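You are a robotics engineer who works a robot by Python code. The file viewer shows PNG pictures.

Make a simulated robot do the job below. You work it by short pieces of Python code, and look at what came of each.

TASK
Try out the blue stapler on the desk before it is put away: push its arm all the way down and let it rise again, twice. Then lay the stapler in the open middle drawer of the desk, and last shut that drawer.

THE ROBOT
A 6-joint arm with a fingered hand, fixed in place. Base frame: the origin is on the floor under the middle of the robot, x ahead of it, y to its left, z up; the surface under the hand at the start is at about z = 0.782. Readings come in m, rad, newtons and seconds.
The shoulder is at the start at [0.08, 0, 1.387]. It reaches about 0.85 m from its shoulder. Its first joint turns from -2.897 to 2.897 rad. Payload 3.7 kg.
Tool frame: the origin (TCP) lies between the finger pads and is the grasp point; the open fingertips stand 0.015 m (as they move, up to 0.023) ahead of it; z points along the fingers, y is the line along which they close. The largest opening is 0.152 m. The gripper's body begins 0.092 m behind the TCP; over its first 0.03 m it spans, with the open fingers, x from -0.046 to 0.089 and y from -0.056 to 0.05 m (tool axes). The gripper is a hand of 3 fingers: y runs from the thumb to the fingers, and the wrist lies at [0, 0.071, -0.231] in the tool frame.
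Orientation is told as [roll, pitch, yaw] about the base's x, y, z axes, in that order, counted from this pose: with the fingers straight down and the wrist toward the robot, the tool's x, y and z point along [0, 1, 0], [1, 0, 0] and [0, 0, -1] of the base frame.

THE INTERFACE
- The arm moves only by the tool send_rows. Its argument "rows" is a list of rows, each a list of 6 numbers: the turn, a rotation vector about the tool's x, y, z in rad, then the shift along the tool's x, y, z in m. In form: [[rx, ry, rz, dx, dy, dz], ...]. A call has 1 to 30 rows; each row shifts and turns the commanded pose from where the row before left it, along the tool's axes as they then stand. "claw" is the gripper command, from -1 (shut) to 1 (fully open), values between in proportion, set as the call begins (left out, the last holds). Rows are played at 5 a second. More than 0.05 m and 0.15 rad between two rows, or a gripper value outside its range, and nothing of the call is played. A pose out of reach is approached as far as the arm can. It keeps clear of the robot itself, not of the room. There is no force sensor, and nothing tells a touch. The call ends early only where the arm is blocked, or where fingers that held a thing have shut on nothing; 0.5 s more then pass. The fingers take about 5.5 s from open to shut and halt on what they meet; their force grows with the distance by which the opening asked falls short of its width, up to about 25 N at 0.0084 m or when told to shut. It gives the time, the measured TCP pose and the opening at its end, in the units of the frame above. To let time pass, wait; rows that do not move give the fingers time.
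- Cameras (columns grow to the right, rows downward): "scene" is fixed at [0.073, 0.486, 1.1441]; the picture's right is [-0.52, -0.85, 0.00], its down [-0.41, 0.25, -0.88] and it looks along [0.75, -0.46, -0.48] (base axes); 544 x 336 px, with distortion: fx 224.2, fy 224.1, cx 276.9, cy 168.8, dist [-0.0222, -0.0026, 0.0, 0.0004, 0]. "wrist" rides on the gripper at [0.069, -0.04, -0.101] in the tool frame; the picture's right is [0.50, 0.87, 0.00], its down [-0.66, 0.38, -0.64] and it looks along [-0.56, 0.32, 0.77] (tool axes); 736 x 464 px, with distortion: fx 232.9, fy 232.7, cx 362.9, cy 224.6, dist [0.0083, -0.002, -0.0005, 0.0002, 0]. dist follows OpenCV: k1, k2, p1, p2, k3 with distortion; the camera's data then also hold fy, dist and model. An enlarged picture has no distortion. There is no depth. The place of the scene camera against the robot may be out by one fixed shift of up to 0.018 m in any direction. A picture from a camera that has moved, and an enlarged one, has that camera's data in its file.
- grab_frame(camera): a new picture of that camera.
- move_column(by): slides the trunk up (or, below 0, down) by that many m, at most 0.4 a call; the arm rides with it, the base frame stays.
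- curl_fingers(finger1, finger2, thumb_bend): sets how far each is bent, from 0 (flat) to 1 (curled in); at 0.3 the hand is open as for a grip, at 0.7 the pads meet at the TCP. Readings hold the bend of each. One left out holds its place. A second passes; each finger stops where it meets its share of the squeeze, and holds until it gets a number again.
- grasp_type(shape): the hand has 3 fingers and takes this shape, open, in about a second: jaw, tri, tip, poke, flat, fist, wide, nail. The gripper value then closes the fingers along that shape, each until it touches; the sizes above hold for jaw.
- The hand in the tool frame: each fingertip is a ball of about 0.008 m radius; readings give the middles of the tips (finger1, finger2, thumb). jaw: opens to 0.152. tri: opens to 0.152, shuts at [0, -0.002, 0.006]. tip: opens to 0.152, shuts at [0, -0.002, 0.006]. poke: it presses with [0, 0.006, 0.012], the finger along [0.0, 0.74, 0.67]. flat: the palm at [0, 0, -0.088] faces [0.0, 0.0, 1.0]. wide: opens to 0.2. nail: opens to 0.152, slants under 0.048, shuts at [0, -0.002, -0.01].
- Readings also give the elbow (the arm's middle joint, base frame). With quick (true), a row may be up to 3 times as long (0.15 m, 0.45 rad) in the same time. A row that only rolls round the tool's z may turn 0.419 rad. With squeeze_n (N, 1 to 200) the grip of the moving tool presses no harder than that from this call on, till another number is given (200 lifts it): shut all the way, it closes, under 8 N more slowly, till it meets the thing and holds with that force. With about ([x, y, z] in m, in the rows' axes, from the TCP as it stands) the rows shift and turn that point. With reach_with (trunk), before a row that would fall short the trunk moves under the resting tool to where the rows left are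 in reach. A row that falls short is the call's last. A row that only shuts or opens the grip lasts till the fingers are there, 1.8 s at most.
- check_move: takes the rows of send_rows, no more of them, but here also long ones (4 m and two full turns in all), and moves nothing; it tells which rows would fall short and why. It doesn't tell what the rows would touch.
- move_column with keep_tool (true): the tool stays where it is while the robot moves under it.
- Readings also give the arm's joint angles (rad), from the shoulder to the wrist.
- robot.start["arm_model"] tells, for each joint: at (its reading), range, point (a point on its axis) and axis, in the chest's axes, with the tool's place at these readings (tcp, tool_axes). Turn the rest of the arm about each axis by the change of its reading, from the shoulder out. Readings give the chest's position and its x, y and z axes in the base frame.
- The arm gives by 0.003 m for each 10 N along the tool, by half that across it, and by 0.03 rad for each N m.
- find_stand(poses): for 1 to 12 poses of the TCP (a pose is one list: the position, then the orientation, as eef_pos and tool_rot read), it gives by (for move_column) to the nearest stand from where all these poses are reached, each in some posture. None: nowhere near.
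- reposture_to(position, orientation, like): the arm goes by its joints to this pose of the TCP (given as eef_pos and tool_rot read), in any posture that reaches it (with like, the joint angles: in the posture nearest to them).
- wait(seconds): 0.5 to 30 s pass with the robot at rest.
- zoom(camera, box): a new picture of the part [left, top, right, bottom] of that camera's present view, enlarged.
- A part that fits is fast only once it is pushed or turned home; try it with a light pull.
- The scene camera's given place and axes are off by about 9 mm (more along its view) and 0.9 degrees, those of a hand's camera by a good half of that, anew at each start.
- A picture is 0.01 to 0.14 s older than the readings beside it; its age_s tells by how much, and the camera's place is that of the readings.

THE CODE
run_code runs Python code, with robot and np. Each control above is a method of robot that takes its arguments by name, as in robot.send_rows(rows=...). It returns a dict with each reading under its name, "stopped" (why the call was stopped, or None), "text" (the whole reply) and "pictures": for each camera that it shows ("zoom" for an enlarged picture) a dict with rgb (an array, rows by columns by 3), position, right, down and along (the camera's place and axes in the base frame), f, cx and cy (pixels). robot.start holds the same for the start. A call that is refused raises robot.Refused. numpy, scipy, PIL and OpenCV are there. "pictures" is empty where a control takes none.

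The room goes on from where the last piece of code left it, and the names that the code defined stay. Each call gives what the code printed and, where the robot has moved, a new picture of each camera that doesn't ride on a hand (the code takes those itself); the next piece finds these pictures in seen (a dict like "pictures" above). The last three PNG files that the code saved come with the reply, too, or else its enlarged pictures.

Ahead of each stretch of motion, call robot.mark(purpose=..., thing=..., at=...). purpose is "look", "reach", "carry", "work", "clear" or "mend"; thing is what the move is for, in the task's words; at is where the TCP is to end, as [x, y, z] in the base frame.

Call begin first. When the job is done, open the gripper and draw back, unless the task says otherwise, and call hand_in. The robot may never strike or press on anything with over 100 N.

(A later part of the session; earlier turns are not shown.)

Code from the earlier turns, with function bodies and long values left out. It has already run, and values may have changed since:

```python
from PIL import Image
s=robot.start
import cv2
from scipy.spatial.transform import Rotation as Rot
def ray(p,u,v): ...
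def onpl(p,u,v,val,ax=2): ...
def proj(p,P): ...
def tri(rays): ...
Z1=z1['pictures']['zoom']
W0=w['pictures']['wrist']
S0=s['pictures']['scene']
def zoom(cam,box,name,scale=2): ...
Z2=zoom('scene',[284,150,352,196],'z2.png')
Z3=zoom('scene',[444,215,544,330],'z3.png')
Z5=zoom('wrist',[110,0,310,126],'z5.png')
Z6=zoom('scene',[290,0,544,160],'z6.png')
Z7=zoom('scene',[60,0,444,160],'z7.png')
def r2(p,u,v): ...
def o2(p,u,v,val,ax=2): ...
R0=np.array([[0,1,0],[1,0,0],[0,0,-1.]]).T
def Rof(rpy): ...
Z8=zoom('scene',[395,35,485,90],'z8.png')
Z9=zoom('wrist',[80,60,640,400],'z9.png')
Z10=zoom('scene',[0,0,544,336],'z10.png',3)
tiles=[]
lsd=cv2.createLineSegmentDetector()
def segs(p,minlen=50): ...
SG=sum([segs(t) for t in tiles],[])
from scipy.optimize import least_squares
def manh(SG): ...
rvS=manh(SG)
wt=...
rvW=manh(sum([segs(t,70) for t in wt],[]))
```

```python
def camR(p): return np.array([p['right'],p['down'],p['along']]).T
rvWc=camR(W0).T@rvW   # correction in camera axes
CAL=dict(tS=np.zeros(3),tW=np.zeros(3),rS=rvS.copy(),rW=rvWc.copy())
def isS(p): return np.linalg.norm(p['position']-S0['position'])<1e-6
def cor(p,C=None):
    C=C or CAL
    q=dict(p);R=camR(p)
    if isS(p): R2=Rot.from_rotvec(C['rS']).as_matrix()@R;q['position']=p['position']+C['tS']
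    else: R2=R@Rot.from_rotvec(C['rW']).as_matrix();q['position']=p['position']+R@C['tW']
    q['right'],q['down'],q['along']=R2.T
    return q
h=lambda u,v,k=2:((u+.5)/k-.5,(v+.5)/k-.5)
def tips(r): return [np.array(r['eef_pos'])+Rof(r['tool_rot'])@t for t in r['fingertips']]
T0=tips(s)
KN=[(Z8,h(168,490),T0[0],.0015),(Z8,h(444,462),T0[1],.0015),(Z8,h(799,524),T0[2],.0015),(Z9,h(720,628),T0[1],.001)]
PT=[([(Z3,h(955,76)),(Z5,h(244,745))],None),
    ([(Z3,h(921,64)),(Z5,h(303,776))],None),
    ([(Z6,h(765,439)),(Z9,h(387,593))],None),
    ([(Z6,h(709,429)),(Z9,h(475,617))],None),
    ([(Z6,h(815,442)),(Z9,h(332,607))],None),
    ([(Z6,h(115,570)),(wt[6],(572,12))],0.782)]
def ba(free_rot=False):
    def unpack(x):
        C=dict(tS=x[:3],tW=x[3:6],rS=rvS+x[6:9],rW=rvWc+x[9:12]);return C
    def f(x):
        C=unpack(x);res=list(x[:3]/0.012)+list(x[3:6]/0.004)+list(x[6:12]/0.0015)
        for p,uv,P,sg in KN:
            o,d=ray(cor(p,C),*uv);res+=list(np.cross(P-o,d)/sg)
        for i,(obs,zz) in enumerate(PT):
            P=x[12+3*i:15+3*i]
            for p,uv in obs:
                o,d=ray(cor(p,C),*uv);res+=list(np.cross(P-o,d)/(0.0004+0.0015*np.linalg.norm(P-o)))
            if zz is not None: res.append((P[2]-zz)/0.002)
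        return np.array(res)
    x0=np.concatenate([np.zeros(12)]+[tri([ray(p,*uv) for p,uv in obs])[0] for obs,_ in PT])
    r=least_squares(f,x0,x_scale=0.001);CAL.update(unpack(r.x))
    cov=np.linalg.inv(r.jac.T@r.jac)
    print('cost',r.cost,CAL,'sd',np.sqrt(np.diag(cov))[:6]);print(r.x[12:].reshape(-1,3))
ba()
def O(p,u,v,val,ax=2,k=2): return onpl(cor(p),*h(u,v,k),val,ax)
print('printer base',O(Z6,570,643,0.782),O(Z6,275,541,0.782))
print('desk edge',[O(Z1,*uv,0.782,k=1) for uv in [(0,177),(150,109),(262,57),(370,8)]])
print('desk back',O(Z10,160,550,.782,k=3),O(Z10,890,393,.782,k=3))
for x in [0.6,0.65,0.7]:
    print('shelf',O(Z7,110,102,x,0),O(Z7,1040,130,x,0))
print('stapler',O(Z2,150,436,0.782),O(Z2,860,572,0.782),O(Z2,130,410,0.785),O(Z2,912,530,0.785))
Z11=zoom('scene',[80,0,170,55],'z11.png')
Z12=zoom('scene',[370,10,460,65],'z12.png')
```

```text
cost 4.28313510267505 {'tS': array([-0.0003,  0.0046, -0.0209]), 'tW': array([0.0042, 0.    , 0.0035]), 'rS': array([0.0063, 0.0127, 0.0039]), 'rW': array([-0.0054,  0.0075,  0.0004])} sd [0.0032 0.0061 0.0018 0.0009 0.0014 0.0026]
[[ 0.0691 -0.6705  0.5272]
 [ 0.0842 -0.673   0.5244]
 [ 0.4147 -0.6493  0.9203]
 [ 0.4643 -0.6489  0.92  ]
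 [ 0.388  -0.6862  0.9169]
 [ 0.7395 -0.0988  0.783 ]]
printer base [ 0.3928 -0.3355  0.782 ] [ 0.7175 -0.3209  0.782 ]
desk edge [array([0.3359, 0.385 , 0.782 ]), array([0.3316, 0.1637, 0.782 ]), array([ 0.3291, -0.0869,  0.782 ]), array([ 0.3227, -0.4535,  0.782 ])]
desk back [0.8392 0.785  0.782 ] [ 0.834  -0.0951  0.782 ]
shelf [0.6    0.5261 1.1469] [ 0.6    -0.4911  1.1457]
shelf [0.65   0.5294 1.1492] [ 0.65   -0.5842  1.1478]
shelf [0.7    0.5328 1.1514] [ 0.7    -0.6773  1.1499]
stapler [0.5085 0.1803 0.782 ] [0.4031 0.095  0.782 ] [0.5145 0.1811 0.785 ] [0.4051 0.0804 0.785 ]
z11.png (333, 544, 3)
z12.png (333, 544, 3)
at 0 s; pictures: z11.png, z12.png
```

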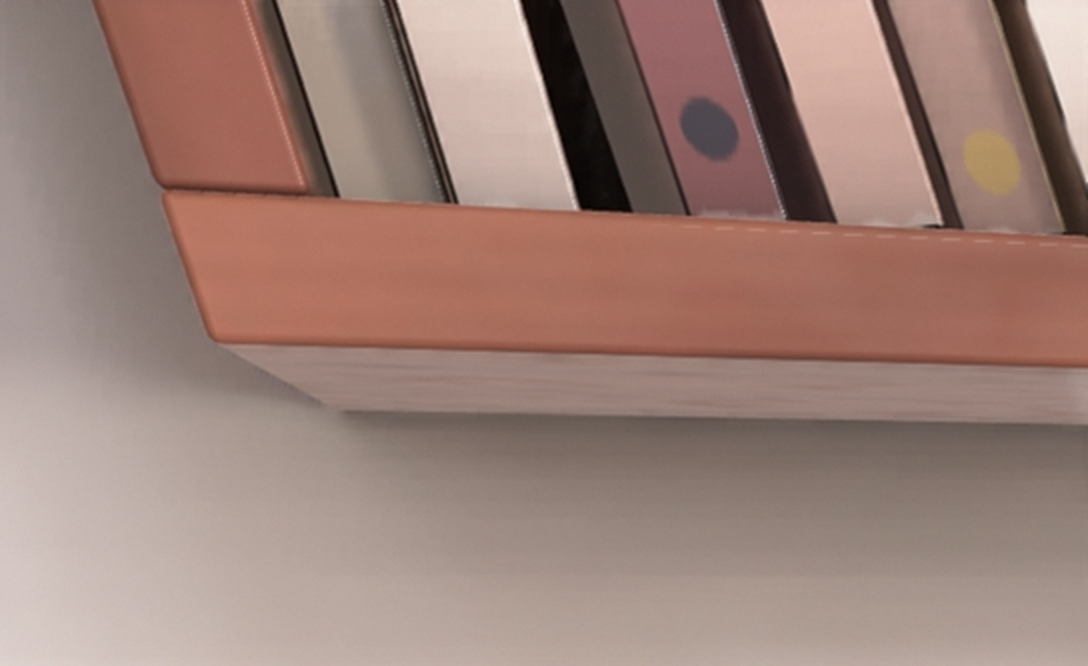

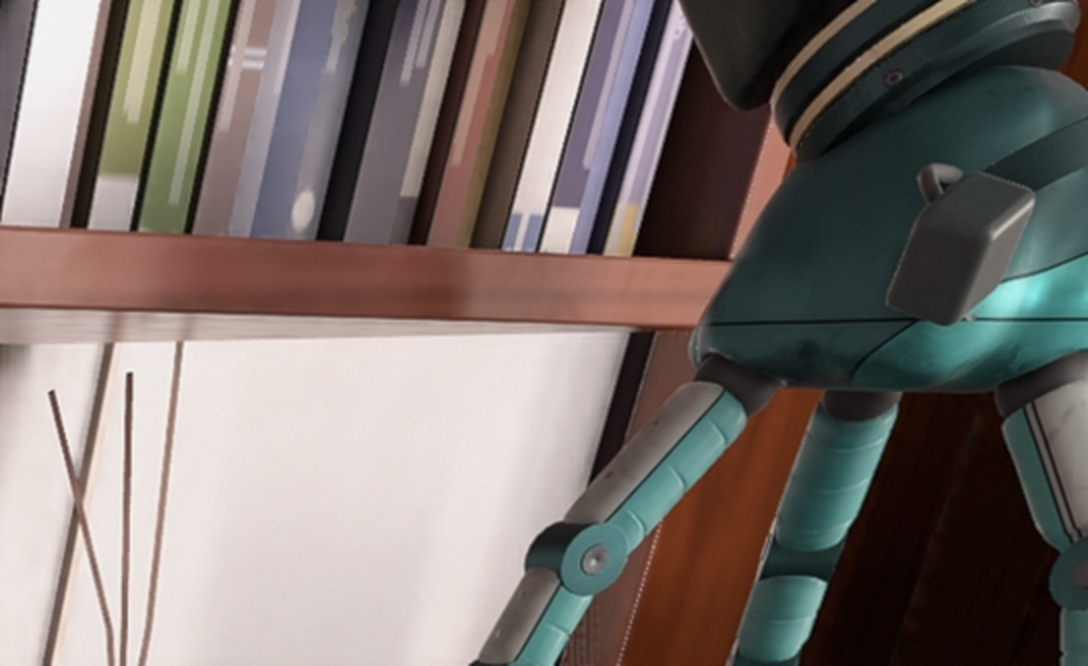

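```python
for xw in [0.84,0.86,0.88]:
    B=O(Z11,338,409,xw,0);print(B,O(Z11,214,343,B[2]),O(Z11,212,343,B[1],1))
AM=s['arm_model'];q0=np.array(AM['at']);RNG=np.array(AM['range']);PTS=np.array(AM['point']);AX=np.array(AM['axis'])
idx=[0,1,3,4,5,6]
def fk(q,cz=1.3868):
    R=np.eye(3);t=np.zeros(3);pts=[]
    for i in range(7):
        pts.append(R@PTS[i]+t)
        if i==2: continue
        Ri=Rot.from_rotvec(AX[i]/np.linalg.norm(AX[i])*(q[i]-q0[i])).as_matrix()
        t=t+R@(PTS[i]-Ri@PTS[i]);R=R@Ri
    c=np.array([0,0,cz])
    return R@np.array(AM['tcp'])+t+c,R@np.array(AM['tool_axes']).T,np.array(pts)+c
def ik(P,R,qi,cz=1.3868):
    def f(x):
        q=np.zeros(7);q[idx]=x;p,r,_=fk(q,cz)
        return np.concatenate([p-P,0.3*Rot.from_matrix(r@R.T).as_rotvec()])
    r=least_squares(f,np.clip(np.array(qi)[idx],RNG[idx,0]+1e-4,RNG[idx,1]-1e-4),bounds=(RNG[idx,0],RNG[idx,1]))
    q=np.zeros(7);q[idx]=r.x
    return q,np.linalg.norm(r.fun)
for yaw in [0,-25,-50,-90,-140,-180,130,40]:
    for P in [(0.50,0.155,0.92),(0.50,0.155,0.83),(0.455,0.12,0.81)]:
        best=min([ik(np.array(P),Rof([0,0,np.radians(yaw)]),qi) for qi in [[-.3,.6,0,1,0,-1.9,0],[-.3,.6,0,1,0.5,-1.5,1],[-.3,.6,0,1,0.5,-1,2.5],[-.3,.6,0,1,-0.5,-1,-2]]],key=lambda a:a[1])
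        print(yaw,P,best[0],round(best[1],4),fk(best[0])[2][5])
# stapler outline
print('anvil',[O(Z2,*uv,0.792) for uv in [(167,387),(202,325),(366,353),(335,421)]])
print('near bottom edge',O(Z2,170,441,0.782),O(Z2,830,568,0.782))
print('far top edge',O(Z2,370,351,0.790),O(Z2,560,384,0.790))
```

```text
[0.84   0.5234 1.1452] [0.5734 0.5239 1.1452] [0.5615 0.5234 1.1446]
[0.86   0.5242 1.1457] [0.5864 0.5248 1.1457] [0.5742 0.5242 1.1452]
[0.88   0.5251 1.1463] [0.5995 0.5257 1.1463] [0.587  0.5251 1.1457]
0 (0.5, 0.155, 0.92) [-0.3052  1.1282  0.      0.0349  0.2037 -1.8941  0.2969] 0.0296 [0.6043 0.1655 1.1364]
0 (0.5, 0.155, 0.83) [-0.3056  0.9031  0.      0.2354  0.2003 -1.8051  0.2844] 0.0017 [0.5688 0.1545 1.0616]
0 (0.455, 0.12, 0.81) [-0.2637  0.6202  0.      0.7018  0.1864 -2.0071  0.2842] 0.0122 [0.5355 0.1232 1.0311]
-25 (0.5, 0.155, 0.92) [-0.2569  0.9013  0.      0.5179  0.4703 -2.0071  0.7755] 0.0389 [0.6049 0.1381 1.1284]
-25 (0.5, 0.155, 0.83) [-0.2525  0.7306  0.      0.6035  0.4432 -1.8783  0.7054] 0.0 [0.5641 0.1251 1.0606]
-25 (0.455, 0.12, 0.81) [-0.2031  0.4982  0.      0.956   0.4376 -2.0071  0.7144] 0.0026 [0.5204 0.0909 1.0385]
-50 (0.5, 0.155, 0.92) [-0.2224  0.5906  0.      1.177   0.6905 -2.0071  1.337 ] 0.0166 [0.5507 0.1067 1.1397]
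-50 (0.5, 0.155, 0.83) [-0.2129  0.5932  0.      0.8703  0.6218 -1.7886  1.1215] 0.0 [0.5455 0.1008 1.0606]
-50 (0.455, 0.12, 0.81) [-0.1549  0.4014  0.      1.1283  0.6151 -1.876   1.1124] 0.0 [0.5005 0.0658 1.0406]
-90 (0.5, 0.155, 0.92) [-0.1975  0.4212  0.      1.5155  0.6923 -1.7277  1.9552] 0.0 [0.5    0.0843 1.1506]
-90 (0.5, 0.155, 0.83) [-0.1976  0.4016  0.      1.2044  0.6861 -1.4715  1.7454] 0.0 [0.5    0.0843 1.0606]
-90 (0.455, 0.12, 0.81) [-0.1302  0.2403  0.      1.3759  0.6922 -1.5222  1.6998] 0.0 [0.455  0.0493 1.0406]
-140 (0.5, 0.155, 0.92) [-0.2902  0.2882  0.      1.7276  0.2636 -1.3665  2.7673] 0.0 [0.4458 0.1095 1.1506]
-140 (0.5, 0.155, 0.83) [-0.2903  0.2485  0.      1.44    0.2982 -1.0518  2.6707] 0.0 [0.4458 0.1095 1.0606]
-140 (0.455, 0.12, 0.81) [-0.2276  0.0899  0.      1.578   0.3425 -1.0519  2.5951] 0.0 [0.4008 0.0745 1.0406]
-180 (0.5, 0.155, 0.92) [-0.4169  0.2888  0.      1.7267 -0.2687 -1.3683 -2.7592] 0.0 [0.4293 0.155  1.1506]
-180 (0.5, 0.155, 0.83) [-0.4169  0.2491  0.      1.4391 -0.3038 -1.0541 -2.6609] 0.0 [0.4293 0.155  1.0606]
-180 (0.455, 0.12, 0.81) [-0.3748  0.083   0.      1.5867 -0.2788 -1.0243 -2.7013] 0.0 [0.3843 0.12   1.0406]
130 (0.5, 0.155, 0.92) [-0.5086  0.4227  0.      1.5131 -0.6937 -1.7317 -1.9487] 0.0 [0.4545 0.2091 1.1506]
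130 (0.5, 0.155, 0.83) [-0.5086  0.4034  0.      1.2017 -0.6867 -1.4757 -1.7386] 0.0 [0.4545 0.2091 1.0606]
130 (0.455, 0.12, 0.81) [-0.4854  0.2225  0.      1.4015 -0.6828 -1.4758 -1.7687] 0.0 [0.4095 0.1741 1.0406]
40 (0.5, 0.155, 0.92) [-0.3998  1.1283  0.      0.0349 -0.199  -1.8952 -0.2905] 0.0295 [0.5863 0.2142 1.1365]
40 (0.5, 0.155, 0.83) [-0.3995  0.9032  0.      0.2354 -0.1957 -1.8062 -0.2783] 0.0018 [0.5522 0.1996 1.0617]
40 (0.455, 0.12, 0.81) [-0.3659  0.6043  0.      0.7339 -0.2338 -2.0071 -0.3601] 0.0116 [0.5182 0.1682 1.0315]
anvil [array([0.5086, 0.1766, 0.792 ]), array([0.5245, 0.1571, 0.792 ]), array([0.4988, 0.1356, 0.792 ]), array([0.4818, 0.1561, 0.792 ])]
near bottom edge [0.505 0.178 0.782] [0.4069 0.0988 0.782 ]
far top edge [0.5016 0.1323 0.79  ] [0.4724 0.1081 0.79  ]
at 0 s; pictures: none, as the robot has not moved
```

```python
from scipy.spatial.transform import Slerp
CMD=[np.array(s['eef_pos']),Rof(s['tool_rot'])]
last=s
def torows(poses,start=None):
    P,R=start or CMD;rows=[]
    for P2,R2 in poses:
        rows.append([float(x) for x in np.concatenate([Rot.from_matrix(R.T@R2).as_rotvec(),R.T@(P2-P)])]);P,R=P2,R2
    return rows
def ease(n,a=0.25):
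    t=np.arange(1,n+1)/n;v=1/(1-a)
    return np.where(t<a,v*t*t/(2*a),np.where(t>1-a,1-v*(1-t)**2/(2*a),v*(t-a/2)))
def bez(C,t):
    C=[np.array(c,float) for c in C]
    while len(C)>1: C=[(1-t)*a+t*b for a,b in zip(C[:-1],C[1:])]
    return C[0]
def rpy(R): return Rot.from_matrix(R@R0.T).as_euler('xyz')
def show(poses,cz=None,q=None):
    q=np.array(last['joint angles']) if q is None else q;cz=cz or last['chest position'][2]
    rows=np.array(torows(poses))
    for (P,R),rw in zip(poses,rows):
        q,e=ik(P,R,q,cz);pts=fk(q,cz)[2]
        print(P.round(3),np.degrees(rpy(R)).round(0),'q',q[idx].round(2),'e%.3f'%e,'wr',pts[5].round(3),'el',pts[3].round(2),'%.3f %.3f'%(np.linalg.norm(rw[:3]),np.linalg.norm(rw[3:])))
    return q
def go(poses,**k):
    global last
    r=robot.send_rows(rows=torows(poses),**k);CMD[0],CMD[1]=np.array(poses[-1][0]),poses[-1][1];last=r
    print(r['text']);print('stopped',r['stopped'],'err',np.array(r['eef_pos'])-CMD[0],Rot.from_matrix(Rof(r['tool_rot'])@CMD[1].T).as_rotvec())
    return r
WO=np.array([0,0.071,-0.231])
P1=np.array([0.478,0.137,0.905]);R1=Rof([0,0,-np.pi/2])
wa=CMD[0]+CMD[1]@WO;wb=P1+R1@WO
poses=[]
for t in ease(24,0.2):
    wv=bez([wa,[0.47,-0.27,1.255],[0.44,-0.05,1.20],wb],t)
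    az=np.arctan2(wv[1],wv[0]-0.08)
    tilt=np.radians(bez([[0],[34],[16],[0]],t)[0])
    R=Rot.from_rotvec(np.array([np.sin(az),-np.cos(az),0])*tilt).as_matrix()@Rof([0,0,-np.pi/2*bez([[0],[.5],[.9],[1]],t)[0]])
    poses.append((wv-R@WO,R))
show(poses)
print(robot.check_move(rows=torows(poses))['text'])
```

```text
[ 0.478 -0.362  1.037] [-0. -0. -1.] q [ 0.66  1.36  0.03 -0.43 -1.94 -0.69] e0.001 wr [ 0.548 -0.363  1.268] el [ 0.35 -0.21  1.35] 0.016 0.001
[ 0.48  -0.359  1.034] [-1. -2. -3.] q [ 0.66  1.35  0.03 -0.4  -1.94 -0.64] e0.005 wr [ 0.549 -0.361  1.266] el [ 0.35 -0.21  1.35] 0.047 0.004
[ 0.482 -0.352  1.031] [-2. -4. -6.] q [ 0.65  1.35  0.03 -0.36 -1.93 -0.56] e0.013 wr [ 0.55  -0.358  1.263] el [ 0.35 -0.21  1.35] 0.076 0.008
[ 0.485 -0.341  1.026] [ -3.  -7. -11.] q [ 0.64  1.34  0.03 -0.3  -1.92 -0.45] e0.023 wr [ 0.552 -0.354  1.258] el [ 0.35 -0.2   1.34] 0.102 0.012
[ 0.489 -0.324  1.021] [ -4. -11. -17.] q [ 0.63  1.33  0.03 -0.21 -1.91 -0.31] e0.036 wr [ 0.556 -0.346  1.252] el [ 0.35 -0.2   1.34] 0.124 0.018
[ 0.493 -0.303  1.016] [ -3. -14. -24.] q [ 0.61  1.32  0.03 -0.12 -1.9  -0.18] e0.050 wr [ 0.562 -0.335  1.244] el [ 0.36 -0.19  1.34] 0.125 0.022
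[ 0.496 -0.279  1.01 ] [ -1. -16. -30.] q [ 0.58  1.3   0.03 -0.03 -1.89 -0.05] e0.064 wr [ 0.568 -0.322  1.236] el [ 0.36 -0.19  1.33] 0.118 0.025
[ 0.499 -0.252  1.005] [  2. -18. -37.] q [ 0.55  1.29  0.03  0.06 -1.87  0.08] e0.078 wr [ 0.576 -0.306  1.228] el [ 0.37 -0.18  1.33] 0.111 0.028
[ 0.501 -0.222  1.   ] [  4. -18. -43.] q [ 0.52  1.27  0.03  0.15 -1.85  0.2 ] e0.090 wr [ 0.583 -0.288  1.218] el [ 0.37 -0.17  1.32] 0.106 0.030
[ 0.503 -0.191  0.995] [  7. -18. -49.] q [ 0.48  1.26  0.03  0.23 -1.83  0.31] e0.102 wr [ 0.591 -0.267  1.208] el [ 0.38 -0.16  1.31] 0.101 0.032
[ 0.504 -0.159  0.99 ] [  9. -17. -55.] q [ 0.44  1.24  0.03  0.32 -1.8   0.43] e0.112 wr [ 0.599 -0.244  1.197] el [ 0.38 -0.14  1.31] 0.097 0.033
[ 0.504 -0.126  0.984] [ 11. -15. -60.] q [ 0.39  1.22  0.03  0.4  -1.77  0.54] e0.121 wr [ 0.607 -0.217  1.186] el [ 0.39 -0.13  1.3 ] 0.093 0.034
[ 0.504 -0.092  0.978] [ 13. -13. -65.] q [ 0.34  1.2   0.03  0.47 -1.73  0.65] e0.128 wr [ 0.613 -0.188  1.174] el [ 0.39 -0.11  1.29] 0.089 0.034
[ 0.502 -0.059  0.972] [ 13. -10. -69.] q [ 0.28  1.17  0.03  0.54 -1.69  0.75] e0.133 wr [ 0.618 -0.157  1.162] el [ 0.4  -0.09  1.29] 0.085 0.034
[ 0.5   -0.026  0.965] [ 13.  -7. -73.] q [ 0.23  1.15  0.03  0.6  -1.64  0.86] e0.136 wr [ 0.622 -0.124  1.151] el [ 0.4  -0.07  1.28] 0.081 0.033
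[0.497 0.005 0.958] [ 12.  -5. -76.] q [ 0.17  1.13  0.03  0.65 -1.59  0.96] e0.137 wr [ 0.624 -0.091  1.139] el [ 0.4  -0.05  1.27] 0.077 0.032
[0.493 0.034 0.95 ] [ 11.  -3. -79.] q [ 0.1   1.11  0.03  0.69 -1.54  1.05] e0.136 wr [ 0.623 -0.057  1.129] el [ 0.4  -0.03  1.27] 0.073 0.030
[0.49  0.061 0.941] [  9.  -1. -82.] q [ 0.04  1.1   0.03  0.72 -1.48  1.15] e0.132 wr [ 0.621 -0.024  1.119] el [ 0.4  -0.01  1.26] 0.068 0.029
[0.486 0.085 0.931] [  6.  -0. -85.] q [-0.01  1.08  0.03  0.74 -1.43  1.23] e0.127 wr [0.617 0.008 1.11 ] el [0.4  0.   1.26] 0.064 0.027
[0.483 0.106 0.922] [  4.   0. -87.] q [-0.07  1.06  0.03  0.75 -1.38  1.31] e0.120 wr [0.611 0.035 1.102] el [0.39 0.02 1.25] 0.055 0.023
[0.48  0.12  0.915] [  2.   0. -88.] q [-0.1   1.05  0.03  0.76 -1.34  1.37] e0.114 wr [0.607 0.055 1.096] el [0.39 0.03 1.25] 0.041 0.016
[0.479 0.13  0.909] [  1.   0. -89.] q [-0.13  1.05  0.03  0.76 -1.32  1.4 ] e0.109 wr [0.603 0.067 1.092] el [0.39 0.04 1.25] 0.028 0.011
[0.478 0.135 0.906] [  0.   0. -90.] q [-0.14  1.04  0.03  0.76 -1.3   1.42] e0.105 wr [0.601 0.075 1.09 ] el [0.39 0.04 1.24] 0.016 0.006
[0.478 0.137 0.905] [  0.   0. -90.] q [-0.15  1.04  0.03  0.76 -1.3   1.43] e0.104 wr [0.6   0.077 1.089] el [0.39 0.05 1.24] 0.005 0.002
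would fall short: row 2, 3, 4, 5, 6, 7, 8, 9, 10, 11, 12, 13, 14, 15, 16, 17, 18, 19, 20, 21, 22, 23 (row 2: joint 3 at its end (1 is at the shoulder); short by 0.005 m and 0.052 rad; another posture of the arm reaches the last pose; with reach_with the robot looks for a place from which the rows are in reach)
fingertips at the last pose, as now bent (base frame): [[0.551, 0.096, 0.898], [0.405, 0.096, 0.898], [0.478, 0.222, 0.898]]
at 0 s; pictures: scene
```

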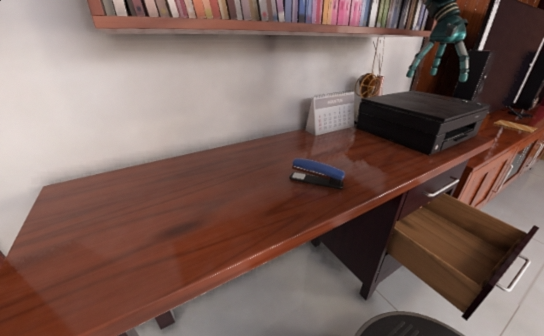

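```python
qs=np.array(s['joint angles']);q1,e=ik(P1,R1,[-.2,.4,0,1.5,.7,-1.7,1.95]);print(q1,e)
def jpath(n=24):
    out=[];Q=[]
    for t in ease(n,0.15):
        q=q0.copy()
        a=bez([[0],[0.0],[0.35],[1]],t)[0];b=bez([[0],[.8],[1.0],[1]],t)[0];c=bez([[0],[.45],[.8],[1]],t)[0]
        q[0]=q0[0]+a*(q1[0]-q0[0]);q[3]=q0[3]+b*(q1[3]-q0[3]);q[1]=q0[1]+bez([[0],[.65],[.9],[1]],t)[0]*(q1[1]-q0[1])
        q[4:]=q0[4:]+c*(q1[4:]-q0[4:])
        P,R,pts=fk(q);out.append((P,R));Q.append(q)
    return out,Q
poses,Q=jpath()
for (P,R),q,rw in zip(poses,Q,np.array(torows(poses))):
    pts=fk(q)[2];print(P.round(3),np.degrees(rpy(R)).round(0),q[idx].round(2),pts[5].round(3),pts[3].round(2),'%.3f %.3f'%(np.linalg.norm(rw[:3]),np.linalg.norm(rw[3:])))
r=robot.check_move(rows=torows(poses));print(r['text']);print({k:v for k,v in r.items() if k not in('pictures','text')})
```

```text
[-0.1645  0.3379  0.      1.5919  0.6993 -1.7422  1.9267] 2.3609542013797846e-08
[ 0.482 -0.365  1.034] [-1. -1. -1.] [ 0.66  1.34  0.07 -0.43 -1.94 -0.68] [ 0.548 -0.363  1.265] [ 0.35 -0.21  1.34] 0.031 0.005
[ 0.494 -0.372  1.026] [-3. -4. -4.] [ 0.66  1.3   0.14 -0.4  -1.94 -0.61] [ 0.549 -0.363  1.261] [ 0.35 -0.21  1.33] 0.089 0.016
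[ 0.511 -0.38   1.016] [ -6.  -9. -10.] [ 0.66  1.24  0.26 -0.34 -1.93 -0.49] [ 0.549 -0.361  1.253] [ 0.34 -0.2   1.31] 0.142 0.022
[ 0.532 -0.388  1.005] [ -9. -16. -17.] [ 0.65  1.15  0.41 -0.28 -1.92 -0.33] [ 0.548 -0.355  1.244] [ 0.34 -0.2   1.28] 0.183 0.024
[ 0.549 -0.39   0.998] [-10. -22. -24.] [ 0.64  1.07  0.56 -0.2  -1.9  -0.17] [ 0.546 -0.345  1.235] [ 0.33 -0.19  1.25] 0.179 0.019
[ 0.562 -0.386  0.992] [ -9. -28. -32.] [ 0.62  1.    0.69 -0.14 -1.89 -0.01] [ 0.542 -0.332  1.227] [ 0.33 -0.18  1.23] 0.165 0.015
[ 0.572 -0.376  0.988] [ -6. -33. -40.] [ 0.6   0.92  0.82 -0.07 -1.88  0.15] [ 0.539 -0.316  1.219] [ 0.32 -0.17  1.21] 0.151 0.014
[ 0.579 -0.362  0.984] [ -2. -36. -49.] [ 0.58  0.86  0.93 -0.   -1.87  0.3 ] [ 0.535 -0.298  1.212] [ 0.31 -0.15  1.19] 0.139 0.017
[ 0.585 -0.343  0.98 ] [  3. -37. -58.] [ 0.55  0.8   1.03  0.06 -1.86  0.45] [ 0.531 -0.278  1.206] [ 0.31 -0.14  1.17] 0.127 0.020
[ 0.588 -0.319  0.975] [  8. -37. -66.] [ 0.52  0.74  1.13  0.12 -1.85  0.59] [ 0.527 -0.257  1.2  ] [ 0.3  -0.13  1.16] 0.116 0.024
[ 0.59  -0.292  0.97 ] [ 12. -36. -74.] [ 0.49  0.69  1.21  0.18 -1.83  0.72] [ 0.524 -0.235  1.195] [ 0.29 -0.11  1.14] 0.107 0.028
[ 0.591 -0.262  0.964] [ 15. -33. -80.] [ 0.45  0.64  1.28  0.24 -1.82  0.86] [ 0.521 -0.212  1.189] [ 0.29 -0.1   1.13] 0.098 0.031
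[ 0.591 -0.229  0.958] [ 17. -30. -85.] [ 0.41  0.59  1.35  0.29 -1.81  0.99] [ 0.518 -0.188  1.184] [ 0.28 -0.09  1.12] 0.091 0.034
[ 0.588 -0.193  0.951] [ 18. -26. -88.] [ 0.36  0.55  1.4   0.35 -1.81  1.11] [ 0.515 -0.163  1.179] [ 0.28 -0.07  1.11] 0.085 0.036
[ 0.584 -0.155  0.945] [ 18. -22. -91.] [ 0.31  0.51  1.45  0.4  -1.8   1.23] [ 0.512 -0.137  1.174] [ 0.27 -0.06  1.11] 0.081 0.039
[ 0.578 -0.116  0.938] [ 17. -18. -92.] [ 0.25  0.48  1.49  0.45 -1.79  1.34] [ 0.509 -0.111  1.169] [ 0.26 -0.05  1.1 ] 0.077 0.041
[ 0.57  -0.075  0.932] [ 16. -14. -93.] [ 0.2   0.45  1.52  0.49 -1.78  1.45] [ 0.506 -0.084  1.164] [ 0.26 -0.03  1.09] 0.075 0.042
[ 0.559 -0.033  0.926] [ 14. -11. -93.] [ 0.13  0.42  1.55  0.54 -1.77  1.55] [ 0.503 -0.057  1.159] [ 0.25 -0.02  1.09] 0.074 0.043
[0.544 0.008 0.92 ] [ 11.  -8. -93.] [ 0.07  0.4   1.57  0.58 -1.76  1.65] [ 0.499 -0.029  1.154] [ 0.24 -0.01  1.09] 0.073 0.044
[0.527 0.05  0.915] [  8.  -5. -93.] [ 0.    0.38  1.58  0.62 -1.76  1.74] [0.494 0.    1.148] [0.24 0.   1.08] 0.074 0.045
[0.508 0.088 0.91 ] [  5.  -3. -92.] [-0.07  0.36  1.59  0.66 -1.75  1.83] [0.488 0.028 1.143] [0.23 0.01 1.08] 0.071 0.043
[0.492 0.116 0.907] [  2.  -1. -91.] [-0.12  0.35  1.59  0.68 -1.75  1.88] [0.483 0.049 1.139] [0.23 0.02 1.08] 0.053 0.032
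[0.482 0.132 0.906] [  1.  -0. -90.] [-0.15  0.34  1.59  0.69 -1.74  1.92] [0.479 0.062 1.136] [0.23 0.02 1.08] 0.032 0.019
[0.478 0.137 0.905] [  0.   0. -90.] [-0.16  0.34  1.59  0.7  -1.74  1.93] [0.478 0.066 1.136] [0.22 0.02 1.08] 0.011 0.006
every row is in reach
fingertips at the last pose, as now bent (base frame): [[0.55, 0.095, 0.898], [0.404, 0.095, 0.898], [0.477, 0.221, 0.898]]
{'stopped': None, 'every row is in reach': '', 'fingertips at the last pose, as now bent (base frame)': [[0.55, 0.095, 0.898], [0.404, 0.095, 0.898], [0.477, 0.221, 0.898]]}
at 0 s; pictures: scene
```

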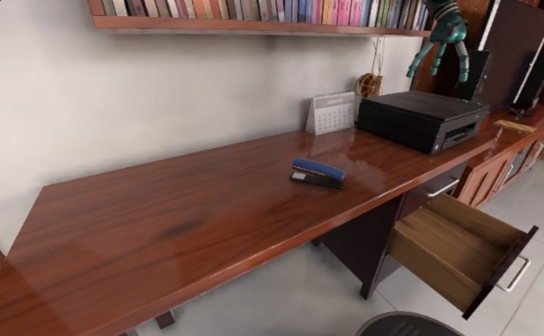

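```python
from scipy.optimize import minimize
TIPO=np.array(s['fingertips'])
ts=np.linspace(0,1,21)
def qpath(x,t,qa,qb):
    C=[qa[idx]]+list(x.reshape(-1,6))+[qb[idx]];q=np.zeros(7);q[idx]=bez(C,t);return q
def resid(x):
    F=[fk(qpath(x,t,q0,q1)) for t in ts];Qs=np.array([qpath(x,t,q0,q1) for t in ts]);res=[]
    for i in range(1,len(ts)):
        P,R,pts=F[i]
        res+=list(P-F[i-1][0])+list(0.3*Rot.from_matrix(R@F[i-1][1].T).as_rotvec())+list(0.12*(Qs[i]-Qs[i-1]))
        res.append(10*max(0,pts[5][0]-(0.551-0.06*ts[i]**1.5)))
        tp=P+TIPO@R.T
        need=np.interp(tp[:,1],[-0.27,-0.05],[0.985,0.88]);res+=list(10*np.maximum(0,need-tp[:,2]))
        res.append(5*max(0,-1.965-Qs[i][5]))
    return np.array(res)
x0=np.concatenate([(q0+(q1-q0)*t)[idx] for t in [.25,.5,.75]])
xo=least_squares(resid,x0,max_nfev=60).x
def resample(fun,n,a=0.15,wr=0.33):
    tt=np.linspace(0,1,201);F=[fun(t) for t in tt]
    d=[0]+[np.hypot(np.linalg.norm(F[i][0]-F[i-1][0]),wr*Rot.from_matrix(F[i][1]@F[i-1][1].T).magnitude()) for i in range(1,201)]
    c=np.cumsum(d);c/=c[-1]
    return np.interp(ease(n,a),c,tt)
fun=lambda t:fk(qpath(xo,t,q0,q1))
T=resample(fun,26);off=CMD[0]-fk(q0)[0]
poses=[(fun(t)[0]+off*(1-t),fun(t)[1]) for t in T]
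for (P,R),t,rw in zip(poses,T,np.array(torows(poses))):
    q=qpath(xo,t,q0,q1);pts=fk(q)[2];print(P.round(3),np.degrees(rpy(R)).round(0),q[idx].round(2),pts[5].round(3),pts[3].round(2),'%.3f %.3f'%(np.linalg.norm(rw[:3]),np.linalg.norm(rw[3:])))
r=robot.check_move(rows=torows(poses));print(r['text'])
```

```text
[ 0.48  -0.362  1.037] [ 0. -0. -1.] [ 0.66  1.35  0.04 -0.42 -1.95 -0.7 ] [ 0.548 -0.363  1.267] [ 0.35 -0.21  1.35] 0.015 0.002
[ 0.485 -0.357  1.036] [ 1. -2. -2.] [ 0.66  1.35  0.05 -0.38 -1.95 -0.67] [ 0.547 -0.365  1.268] [ 0.35 -0.21  1.35] 0.045 0.007
[ 0.496 -0.35   1.033] [ 3. -5. -6.] [ 0.67  1.34  0.07 -0.3  -1.95 -0.63] [ 0.546 -0.367  1.268] [ 0.35 -0.21  1.34] 0.075 0.013
[ 0.512 -0.342  1.03 ] [  5.  -8. -10.] [ 0.67  1.32  0.11 -0.21 -1.96 -0.56] [ 0.545 -0.369  1.267] [ 0.35 -0.21  1.34] 0.104 0.018
[ 0.531 -0.335  1.027] [  8. -12. -15.] [ 0.67  1.29  0.17 -0.1  -1.96 -0.48] [ 0.544 -0.371  1.264] [ 0.34 -0.21  1.33] 0.115 0.021
[ 0.552 -0.329  1.024] [ 11. -15. -21.] [ 0.67  1.25  0.25  0.01 -1.96 -0.4 ] [ 0.544 -0.37   1.26 ] [ 0.34 -0.21  1.31] 0.114 0.021
[ 0.572 -0.322  1.021] [ 14. -19. -27.] [ 0.67  1.2   0.35  0.11 -1.96 -0.3 ] [ 0.544 -0.368  1.256] [ 0.34 -0.21  1.3 ] 0.114 0.022
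[ 0.592 -0.313  1.019] [ 17. -21. -33.] [ 0.66  1.14  0.47  0.21 -1.97 -0.2 ] [ 0.543 -0.361  1.25 ] [ 0.34 -0.2   1.28] 0.114 0.022
[ 0.61  -0.3    1.018] [ 20. -23. -39.] [ 0.65  1.07  0.6   0.31 -1.97 -0.08] [ 0.542 -0.349  1.243] [ 0.33 -0.19  1.25] 0.113 0.022
[ 0.624 -0.282  1.016] [ 24. -24. -46.] [ 0.62  0.98  0.76  0.4  -1.97  0.06] [ 0.54  -0.331  1.236] [ 0.33 -0.18  1.23] 0.110 0.023
[ 0.634 -0.257  1.014] [ 27. -24. -52.] [ 0.59  0.9   0.92  0.49 -1.97  0.22] [ 0.538 -0.306  1.229] [ 0.32 -0.16  1.2 ] 0.102 0.027
[ 0.638 -0.226  1.011] [ 30. -23. -58.] [ 0.55  0.81  1.07  0.55 -1.97  0.38] [ 0.534 -0.275  1.223] [ 0.31 -0.14  1.18] 0.090 0.031
[ 0.635 -0.192  1.006] [ 30. -21. -62.] [ 0.49  0.73  1.21  0.6  -1.97  0.54] [ 0.53  -0.242  1.217] [ 0.3  -0.12  1.16] 0.080 0.034
[ 0.629 -0.158  1.   ] [ 30. -19. -66.] [ 0.44  0.66  1.32  0.63 -1.96  0.7 ] [ 0.526 -0.208  1.212] [ 0.3  -0.1   1.14] 0.075 0.035
[ 0.619 -0.124  0.993] [ 28. -16. -68.] [ 0.38  0.61  1.4   0.65 -1.96  0.85] [ 0.522 -0.175  1.207] [ 0.29 -0.08  1.13] 0.075 0.036
[ 0.608 -0.092  0.985] [ 26. -14. -71.] [ 0.31  0.56  1.47  0.66 -1.96  0.99] [ 0.519 -0.143  1.203] [ 0.28 -0.07  1.12] 0.077 0.035
[ 0.595 -0.061  0.976] [ 23. -12. -73.] [ 0.25  0.53  1.52  0.66 -1.95  1.12] [ 0.516 -0.112  1.198] [ 0.28 -0.05  1.11] 0.079 0.035
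[ 0.58  -0.032  0.966] [ 20. -10. -75.] [ 0.19  0.49  1.56  0.65 -1.95  1.25] [ 0.513 -0.081  1.192] [ 0.27 -0.04  1.1 ] 0.080 0.034
[ 0.565 -0.003  0.956] [ 16.  -9. -77.] [ 0.12  0.47  1.58  0.65 -1.93  1.38] [ 0.51  -0.052  1.186] [ 0.26 -0.02  1.1 ] 0.082 0.034
[0.549 0.025 0.946] [ 13.  -7. -80.] [ 0.06  0.44  1.59  0.64 -1.91  1.5 ] [ 0.507 -0.024  1.178] [ 0.26 -0.01  1.09] 0.082 0.034
[0.532 0.053 0.936] [  9.  -6. -82.] [-0.01  0.42  1.59  0.64 -1.89  1.62] [0.503 0.003 1.17 ] [0.25 0.   1.09] 0.081 0.034
[0.515 0.081 0.925] [  6.  -5. -84.] [-0.07  0.4   1.59  0.65 -1.85  1.73] [0.497 0.028 1.16 ] [0.24 0.01 1.09] 0.079 0.035
[0.499 0.106 0.916] [  3.  -3. -87.] [-0.11  0.37  1.59  0.66 -1.81  1.82] [0.49  0.047 1.15 ] [0.24 0.02 1.08] 0.071 0.031
[0.487 0.123 0.91 ] [  1.  -2. -89.] [-0.14  0.36  1.59  0.68 -1.77  1.88] [0.484 0.059 1.142] [0.23 0.02 1.08] 0.052 0.022
[0.48  0.134 0.906] [  0.  -0. -90.] [-0.16  0.34  1.59  0.69 -1.75  1.92] [0.48  0.065 1.137] [0.23 0.02 1.08] 0.032 0.013
[0.478 0.137 0.905] [  0.   0. -90.] [-0.16  0.34  1.59  0.7  -1.74  1.93] [0.478 0.066 1.136] [0.22 0.02 1.08] 0.011 0.004
would fall short: row 9, 10, 11, 12, 13, 14, 15, 16, 17, 18, 19, 20, 21, 22, 23, 24 (row 9: joint 3 at its end (1 is at the shoulder); short by 0.019 m and 0.105 rad; another posture of the arm reaches the last pose; with reach_with the robot looks for a place from which the rows are in reach)
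fingertips at the last pose, as now bent (base frame): [[0.551, 0.096, 0.898], [0.405, 0.096, 0.898], [0.478, 0.222, 0.898]]
at 0 s; pictures: scene
```

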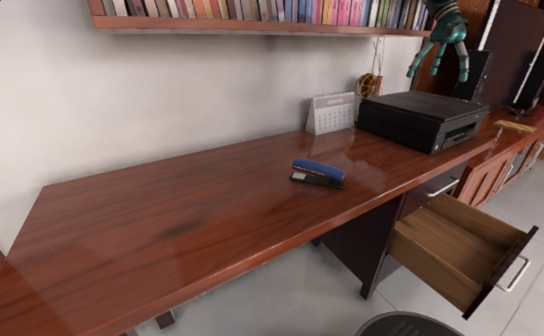

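```python
Z13=robot.zoom(camera='scene',box=[120,195,250,275])['pictures']['zoom']
a=Z13['rgb'].astype(float)[:,:,2];a=cv2.GaussianBlur(a,(0,0),1.5);a=np.clip((a-np.percentile(a,2))/(np.percentile(a,97)-np.percentile(a,2)),0,1)*255
Image.fromarray(a.astype(np.uint8)).resize((1088,666),Image.LANCZOS).save('z13.png')
for x in [0.57,0.6,0.63,0.66,0.7]:
    B=O(Z11,212,343,x,0);Bm=B.copy();Bm[2]=2*0.782-B[2];print(B,proj(cor(Z13),Bm)*2,proj(cor(Z13),Bm-[0,0,0.2])*2)
Z14=robot.zoom(camera='scene',box=[395,0,485,55])['pictures']['zoom']
im=cv2.resize(Z14['rgb'],None,fx=2,fy=2,interpolation=cv2.INTER_CUBIC)
wr=fk(q0)[2][5]
for dx in [0,0.02,0.04,0.06]:
    cv2.circle(im,tuple((proj(cor(Z14),wr+[dx,0,0])*2).astype(int).tolist()),4,(255,255,0),-1)
Image.fromarray(im).save('z14.png')
o1,d1=ray(cor(Z9),*h(779,850));o2_,d2=ray(cor(Z12),*h(612,400))
l=np.linalg.solve(np.array([d1[:2],-d2[:2]]).T,(o2_-o1)[:2]);print('wall end',o1+l[0]*d1)
```

```text
[0.57   0.5239 1.145 ] [559.4786 845.1834] [ 650.6121 1108.2705]
[0.6    0.5259 1.1463] [538.7287 785.2819] [ 629.9221 1048.5421]
[0.63   0.5279 1.1476] [519.2018 728.9111] [610.3089 991.922 ]
[0.66  0.53  1.149] [500.793  675.7678] [591.6905 938.1738]
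[0.7    0.5326 1.1507] [477.8271 609.4692] [568.2869 870.6113]
wall end [ 0.8823 -0.965   0.9016]
at 0 s; pictures: z13.png, z14.png
```

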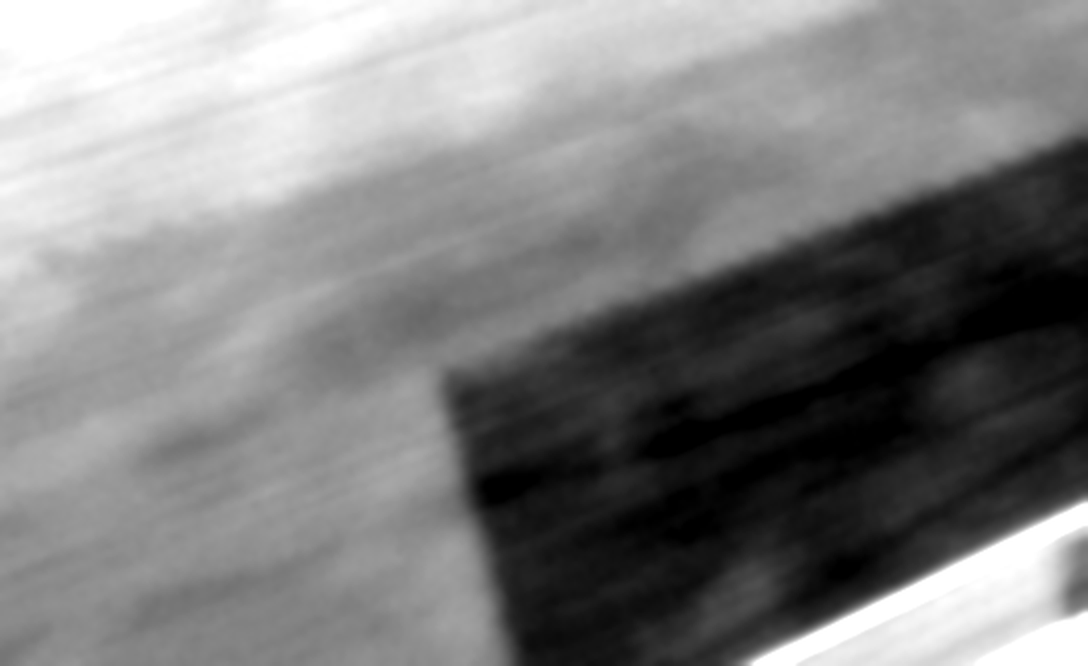

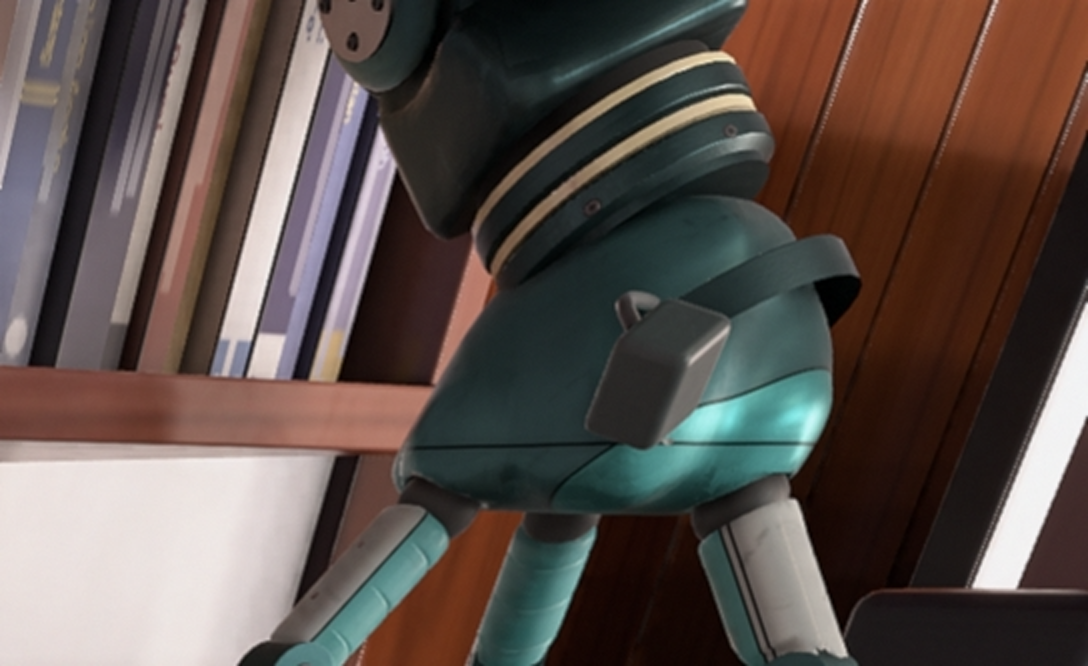

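```python
o,d=ray(cor(Z13),*h(443,372));om=o.copy();om[2]=2*.782-o[2];dm=d*[1,1,-1]
print(tri([(om,dm),ray(cor(Z11),*h(338,409))]))
for qm in [[0.60,0.90,0,1.0,0.2,-1.98,0.3],[0.58,0.85,0,1.05,0.2,-1.98,0.5],[0.55,0.75,0,1.2,0.3,-1.98,0.6]]:
    qm=np.array(qm);print(qm)
    for t in np.linspace(0,1,9):
        P,R,pts=fk(q0+t*(qm-q0));tp=P+TIPO@R.T
        print(P.round(3),np.degrees(rpy(R)).round(0),pts[5].round(3),'palm',(P+R@[0,0,-0.1]).round(3),'lowtip',tp[:,2].min().round(3),'xtip',tp[:,0].max().round(3))
print(O(Z6,618,507,0.39,0),O(Z6,296,428,0.715,0))
print('wheel',tri([ray(cor(Z6),*h(325,375)),ray(cor(Z9),*h(1105,598))]))
print('vase top',tri([ray(cor(Z6),*h(368,335)),ray(cor(Z9),*h(1050,762))]))
```

```text
(array([0.8461, 0.5234, 1.1453]), [np.float64(0.0002542664236663917), np.float64(0.00025426642366646525)])
[ 0.6   0.9   0.    1.    0.2  -1.98  0.3 ]
[ 0.477 -0.363  1.036] [ 0.  0. -0.] [ 0.548 -0.363  1.267] palm [ 0.477 -0.363  1.136] lowtip 1.029 xtip 0.519
[ 0.503 -0.366  1.028] [-3. -5. -6.] [ 0.552 -0.36   1.264] palm [ 0.494 -0.36   1.127] lowtip 1.013 xtip 0.552
[ 0.526 -0.367  1.022] [ -4. -11. -12.] [ 0.555 -0.357  1.261] palm [ 0.509 -0.356  1.12 ] lowtip 0.999 xtip 0.583
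[ 0.546 -0.367  1.018] [ -4. -16. -18.] [ 0.555 -0.352  1.259] palm [ 0.522 -0.351  1.114] lowtip 0.988 xtip 0.609
[ 0.564 -0.364  1.017] [ -3. -21. -24.] [ 0.554 -0.345  1.257] palm [ 0.534 -0.344  1.11 ] lowtip 0.98 xtip 0.632
[ 0.578 -0.36   1.017] [ -1. -25. -31.] [ 0.551 -0.338  1.255] palm [ 0.543 -0.336  1.107] lowtip 0.975 xtip 0.651
[ 0.589 -0.353  1.018] [  2. -29. -38.] [ 0.547 -0.329  1.254] palm [ 0.55  -0.326  1.106] lowtip 0.972 xtip 0.665
[ 0.598 -0.344  1.021] [  6. -31. -46.] [ 0.54  -0.32   1.254] palm [ 0.555 -0.315  1.106] lowtip 0.972 xtip 0.675
[ 0.603 -0.333  1.024] [ 11. -32. -54.] [ 0.532 -0.309  1.254] palm [ 0.557 -0.302  1.107] lowtip 0.974 xtip 0.68
[ 0.58  0.85  0.    1.05  0.2  -1.98  0.5 ]
[ 0.477 -0.363  1.036] [ 0.  0. -0.] [ 0.548 -0.363  1.267] palm [ 0.477 -0.363  1.136] lowtip 1.029 xtip 0.519
[ 0.503 -0.367  1.026] [-3. -6. -7.] [ 0.553 -0.359  1.262] palm [ 0.494 -0.36   1.125] lowtip 1.011 xtip 0.554
[ 0.526 -0.369  1.018] [ -5. -11. -14.] [ 0.556 -0.354  1.257] palm [ 0.51  -0.355  1.116] lowtip 0.995 xtip 0.585
[ 0.545 -0.369  1.013] [ -6. -16. -21.] [ 0.556 -0.347  1.253] palm [ 0.523 -0.349  1.108] lowtip 0.982 xtip 0.611
[ 0.561 -0.366  1.009] [ -5. -21. -29.] [ 0.555 -0.339  1.249] palm [ 0.533 -0.341  1.102] lowtip 0.972 xtip 0.633
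[ 0.572 -0.361  1.007] [ -3. -25. -37.] [ 0.552 -0.33   1.246] palm [ 0.541 -0.331  1.098] lowtip 0.965 xtip 0.649
[ 0.581 -0.353  1.007] [  0. -28. -45.] [ 0.547 -0.319  1.243] palm [ 0.547 -0.319  1.094] lowtip 0.961 xtip 0.66
[ 0.585 -0.342  1.007] [  4. -30. -54.] [ 0.54  -0.308  1.241] palm [ 0.55  -0.306  1.093] lowtip 0.958 xtip 0.666
[ 0.587 -0.329  1.007] [  9. -31. -63.] [ 0.53  -0.295  1.239] palm [ 0.55  -0.291  1.092] lowtip 0.959 xtip 0.667
[ 0.55  0.75  0.    1.2   0.3  -1.98  0.6 ]
[ 0.477 -0.363  1.036] [ 0.  0. -0.] [ 0.548 -0.363  1.267] palm [ 0.477 -0.363  1.136] lowtip 1.029 xtip 0.519
[ 0.507 -0.364  1.023] [-3. -6. -7.] [ 0.554 -0.357  1.259] palm [ 0.497 -0.357  1.122] lowtip 1.007 xtip 0.558
[ 0.533 -0.364  1.012] [ -5. -12. -15.] [ 0.557 -0.349  1.252] palm [ 0.514 -0.35   1.11 ] lowtip 0.988 xtip 0.593
[ 0.554 -0.36   1.005] [ -5. -18. -23.] [ 0.557 -0.339  1.245] palm [ 0.528 -0.34   1.1  ] lowtip 0.972 xtip 0.621
[ 0.57  -0.353  1.   ] [ -3. -23. -31.] [ 0.555 -0.328  1.24 ] palm [ 0.54  -0.328  1.092] lowtip 0.961 xtip 0.644
[ 0.582 -0.342  0.997] [ -0. -27. -40.] [ 0.55  -0.315  1.235] palm [ 0.547 -0.313  1.086] lowtip 0.953 xtip 0.659
[ 0.589 -0.329  0.996] [  4. -29. -49.] [ 0.542 -0.301  1.231] palm [ 0.551 -0.296  1.082] lowtip 0.948 xtip 0.668
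[ 0.592 -0.311  0.995] [  9. -30. -59.] [ 0.532 -0.285  1.228] palm [ 0.552 -0.278  1.081] lowtip 0.947 xtip 0.671
[ 0.59  -0.291  0.996] [ 15. -29. -68.] [ 0.518 -0.269  1.225] palm [ 0.549 -0.257  1.081] lowtip 0.949 xtip 0.668
[ 0.39   -0.321   0.9094] [ 0.715  -0.318   0.9113]
wheel (array([ 0.7706, -0.4353,  0.9392]), [np.float64(0.011946778359548615), np.float64(0.011946778359548785)])
vase top (array([ 0.8032, -0.5344,  0.9795]), [np.float64(0.003534507042303984), np.float64(0.00353450704230385)])
at 0 s; pictures: none, as the robot has not moved
```

```python
LA=np.array([0,-0.643,0.766])
def hand_spheres(rt=0.084):
    S=[(WO,.045),(WO+.03*LA,.05),(WO+.07*LA,.04),([0,.005,-.14],.045),([0,0,-.105],.053),([.072,-.042,-.108],.024)]
    for u in [(.866,.5),(-.866,.5),(0,-1)]:
        u=np.array(u);S+=[([*(u*rt),.006],.010),([*(u*(0.045+0.37*rt)),-.045],.013)]
    return np.array([a for a,b in S],float),np.array([b for a,b in S])
def dbox(C,lo,hi):
    d=np.maximum(np.array(lo)-C,C-np.array(hi));return np.linalg.norm(np.maximum(d,0),axis=-1)+np.minimum(d.max(-1),0)
BOX=dict(board=([.568,-.8,1.142],[.85,.53,1.175]),books=([.595,-.8,1.17],[.85,.53,1.5]),printer=([.385,-.69,.78],[.72,-.31,.922]),cal=([.73,-.3,.78],[.83,-.09,.95]),desk=([.325,-.72,.75],[.85,.8,.782]))
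HS,HR=hand_spheres()
def clear(P,R,names,HS=HS):
    C=P+HS@R.T;return np.array([(dbox(C,*BOX[n])-HR).min() for n in names])
NM=['board','books','printer','cal']
print(clear(*fk(q0)[:2],NM),clear(P1,R1,NM))
def full(x):
    qm=np.zeros(7);qm[idx]=x[:6]
    return qm,[q0+t*(qm-q0) for t in np.linspace(0,1,9)]+[qpath(x[6:],t,qm,q1) for t in np.linspace(0,1,15)[1:]]
def resid(x):
    qm,Qs=full(x);F=[fk(q) for q in Qs];res=[10*max(0,0.9-qm[3])]
    for i in range(1,len(Qs)):
        P,R,pts=F[i]
        res+=list(P-F[i-1][0])+list(0.2*Rot.from_matrix(R@F[i-1][1].T).as_rotvec())+list(0.08*(Qs[i]-Qs[i-1]))
        need=[0.032,0.002+0.045*min(1,i/8)**1.6,0.045,0.05]
        res+=list(30*np.maximum(0,need-clear(P,R,NM)))
        res.append(5*max(0,-1.97-Qs[i][5]))
    return np.array(res)
qm=np.array([.75,.85,0,1.1,0,-1.95,.8])
x0=np.concatenate([qm[idx]]+[(qm+(q1-qm)*t)[idx] for t in [.33,.67]])
xo=least_squares(resid,x0,max_nfev=80).x
qm,Qs=full(xo)
for q in Qs:
    P,R,pts=fk(q);print(P.round(3),np.degrees(rpy(R)).round(0),q[idx].round(2),pts[5].round(3),clear(P,R,NM).round(3))
```

```text
[0.0296 0.0016 0.0984 0.2155] [0.0446 0.0768 0.3876 0.2476]
[ 0.477 -0.363  1.036] [ 0.  0. -0.] [ 0.66  1.35  0.04 -0.44 -1.94 -0.7 ] [ 0.548 -0.363  1.267] [0.03  0.002 0.098 0.215]
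[ 0.482 -0.397  1.033] [ -8.  -4. -11.] [ 0.68  1.3   0.15 -0.42 -1.95 -0.49] [ 0.542 -0.374  1.265] [0.03  0.008 0.087 0.198]
[ 0.481 -0.429  1.033] [-15.  -9. -21.] [ 0.7   1.25  0.26 -0.4  -1.95 -0.29] [ 0.534 -0.384  1.264] [0.032 0.016 0.081 0.2  ]
[ 0.473 -0.458  1.036] [-21. -16. -31.] [ 0.72  1.2   0.37 -0.38 -1.95 -0.08] [ 0.524 -0.392  1.262] [0.035 0.026 0.076 0.221]
[ 0.46  -0.482  1.041] [-25. -23. -42.] [ 0.75  1.15  0.49 -0.36 -1.96  0.13] [ 0.513 -0.399  1.262] [0.041 0.037 0.072 0.255]
[ 0.442 -0.501  1.048] [-27. -30. -53.] [ 0.77  1.1   0.6  -0.34 -1.96  0.34] [ 0.501 -0.405  1.261] [0.049 0.049 0.069 0.26 ]
[ 0.42  -0.514  1.055] [-27. -37. -65.] [ 0.79  1.05  0.71 -0.32 -1.96  0.55] [ 0.487 -0.409  1.261] [0.059 0.063 0.068 0.265]
[ 0.395 -0.521  1.061] [-24. -44. -79.] [ 0.81  1.    0.82 -0.3  -1.97  0.76] [ 0.472 -0.411  1.261] [0.07  0.078 0.067 0.277]
[ 0.369 -0.522  1.065] [-19. -49. -96.] [ 0.83  0.95  0.93 -0.28 -1.97  0.97] [ 0.456 -0.412  1.262] [0.08  0.094 0.067 0.295]
[ 0.424 -0.476  1.052] [  -6.  -48. -102.] [ 0.74  0.86  1.11 -0.17 -1.97  1.04] [ 0.474 -0.363  1.259] [0.044 0.074 0.054 0.239]
[ 0.462 -0.429  1.04 ] [   3.  -44. -105.] [ 0.67  0.77  1.27 -0.06 -1.97  1.11] [ 0.481 -0.319  1.254] [0.03  0.064 0.045 0.204]
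[ 0.487 -0.382  1.027] [   9.  -40. -107.] [ 0.61  0.69  1.4   0.04 -1.98  1.18] [ 0.48  -0.282  1.247] [0.028 0.059 0.037 0.188]
[ 0.502 -0.337  1.015] [  13.  -36. -108.] [ 0.56  0.62  1.51  0.14 -1.98  1.24] [ 0.475 -0.25   1.239] [0.029 0.059 0.042 0.182]
[ 0.51  -0.294  1.003] [  15.  -31. -108.] [ 0.52  0.56  1.59  0.22 -1.98  1.31] [ 0.469 -0.223  1.23 ] [0.031 0.061 0.071 0.177]
[ 0.513 -0.252  0.99 ] [  16.  -27. -107.] [ 0.48  0.5   1.66  0.3  -1.97  1.37] [ 0.463 -0.199  1.22 ] [0.036 0.066 0.061 0.163]
[ 0.513 -0.212  0.977] [  16.  -23. -106.] [ 0.44  0.45  1.7   0.38 -1.96  1.44] [ 0.459 -0.177  1.21 ] [0.042 0.073 0.074 0.156]
[ 0.512 -0.172  0.965] [  15.  -18. -104.] [ 0.39  0.41  1.73  0.44 -1.95  1.51] [ 0.456 -0.155  1.199] [0.049 0.08  0.099 0.152]
[ 0.51  -0.131  0.953] [  13.  -15. -103.] [ 0.34  0.37  1.74  0.5  -1.93  1.57] [ 0.457 -0.131  1.188] [0.053 0.081 0.126 0.149]
[ 0.508 -0.088  0.941] [  11.  -11. -101.] [ 0.27  0.35  1.74  0.56 -1.91  1.64] [ 0.46  -0.105  1.177] [0.051 0.079 0.163 0.148]
[ 0.505 -0.041  0.93 ] [  8.  -8. -99.] [ 0.19  0.33  1.72  0.6  -1.88  1.71] [ 0.465 -0.075  1.166] [0.047 0.077 0.208 0.149]
[0.501 0.011 0.92 ] [  6.  -5. -96.] [ 0.1   0.32  1.69  0.64 -1.84  1.78] [ 0.472 -0.037  1.155] [0.043 0.075 0.262 0.16 ]
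[0.493 0.07  0.912] [  3.  -2. -94.] [-0.02  0.33  1.65  0.67 -1.8   1.85] [0.477 0.009 1.145] [0.041 0.075 0.324 0.192]
[0.478 0.137 0.905] [  0.   0. -90.] [-0.16  0.34  1.59  0.7  -1.74  1.93] [0.478 0.066 1.136] [0.045 0.077 0.388 0.248]
at 0 s; pictures: none, as the robot has not moved
```

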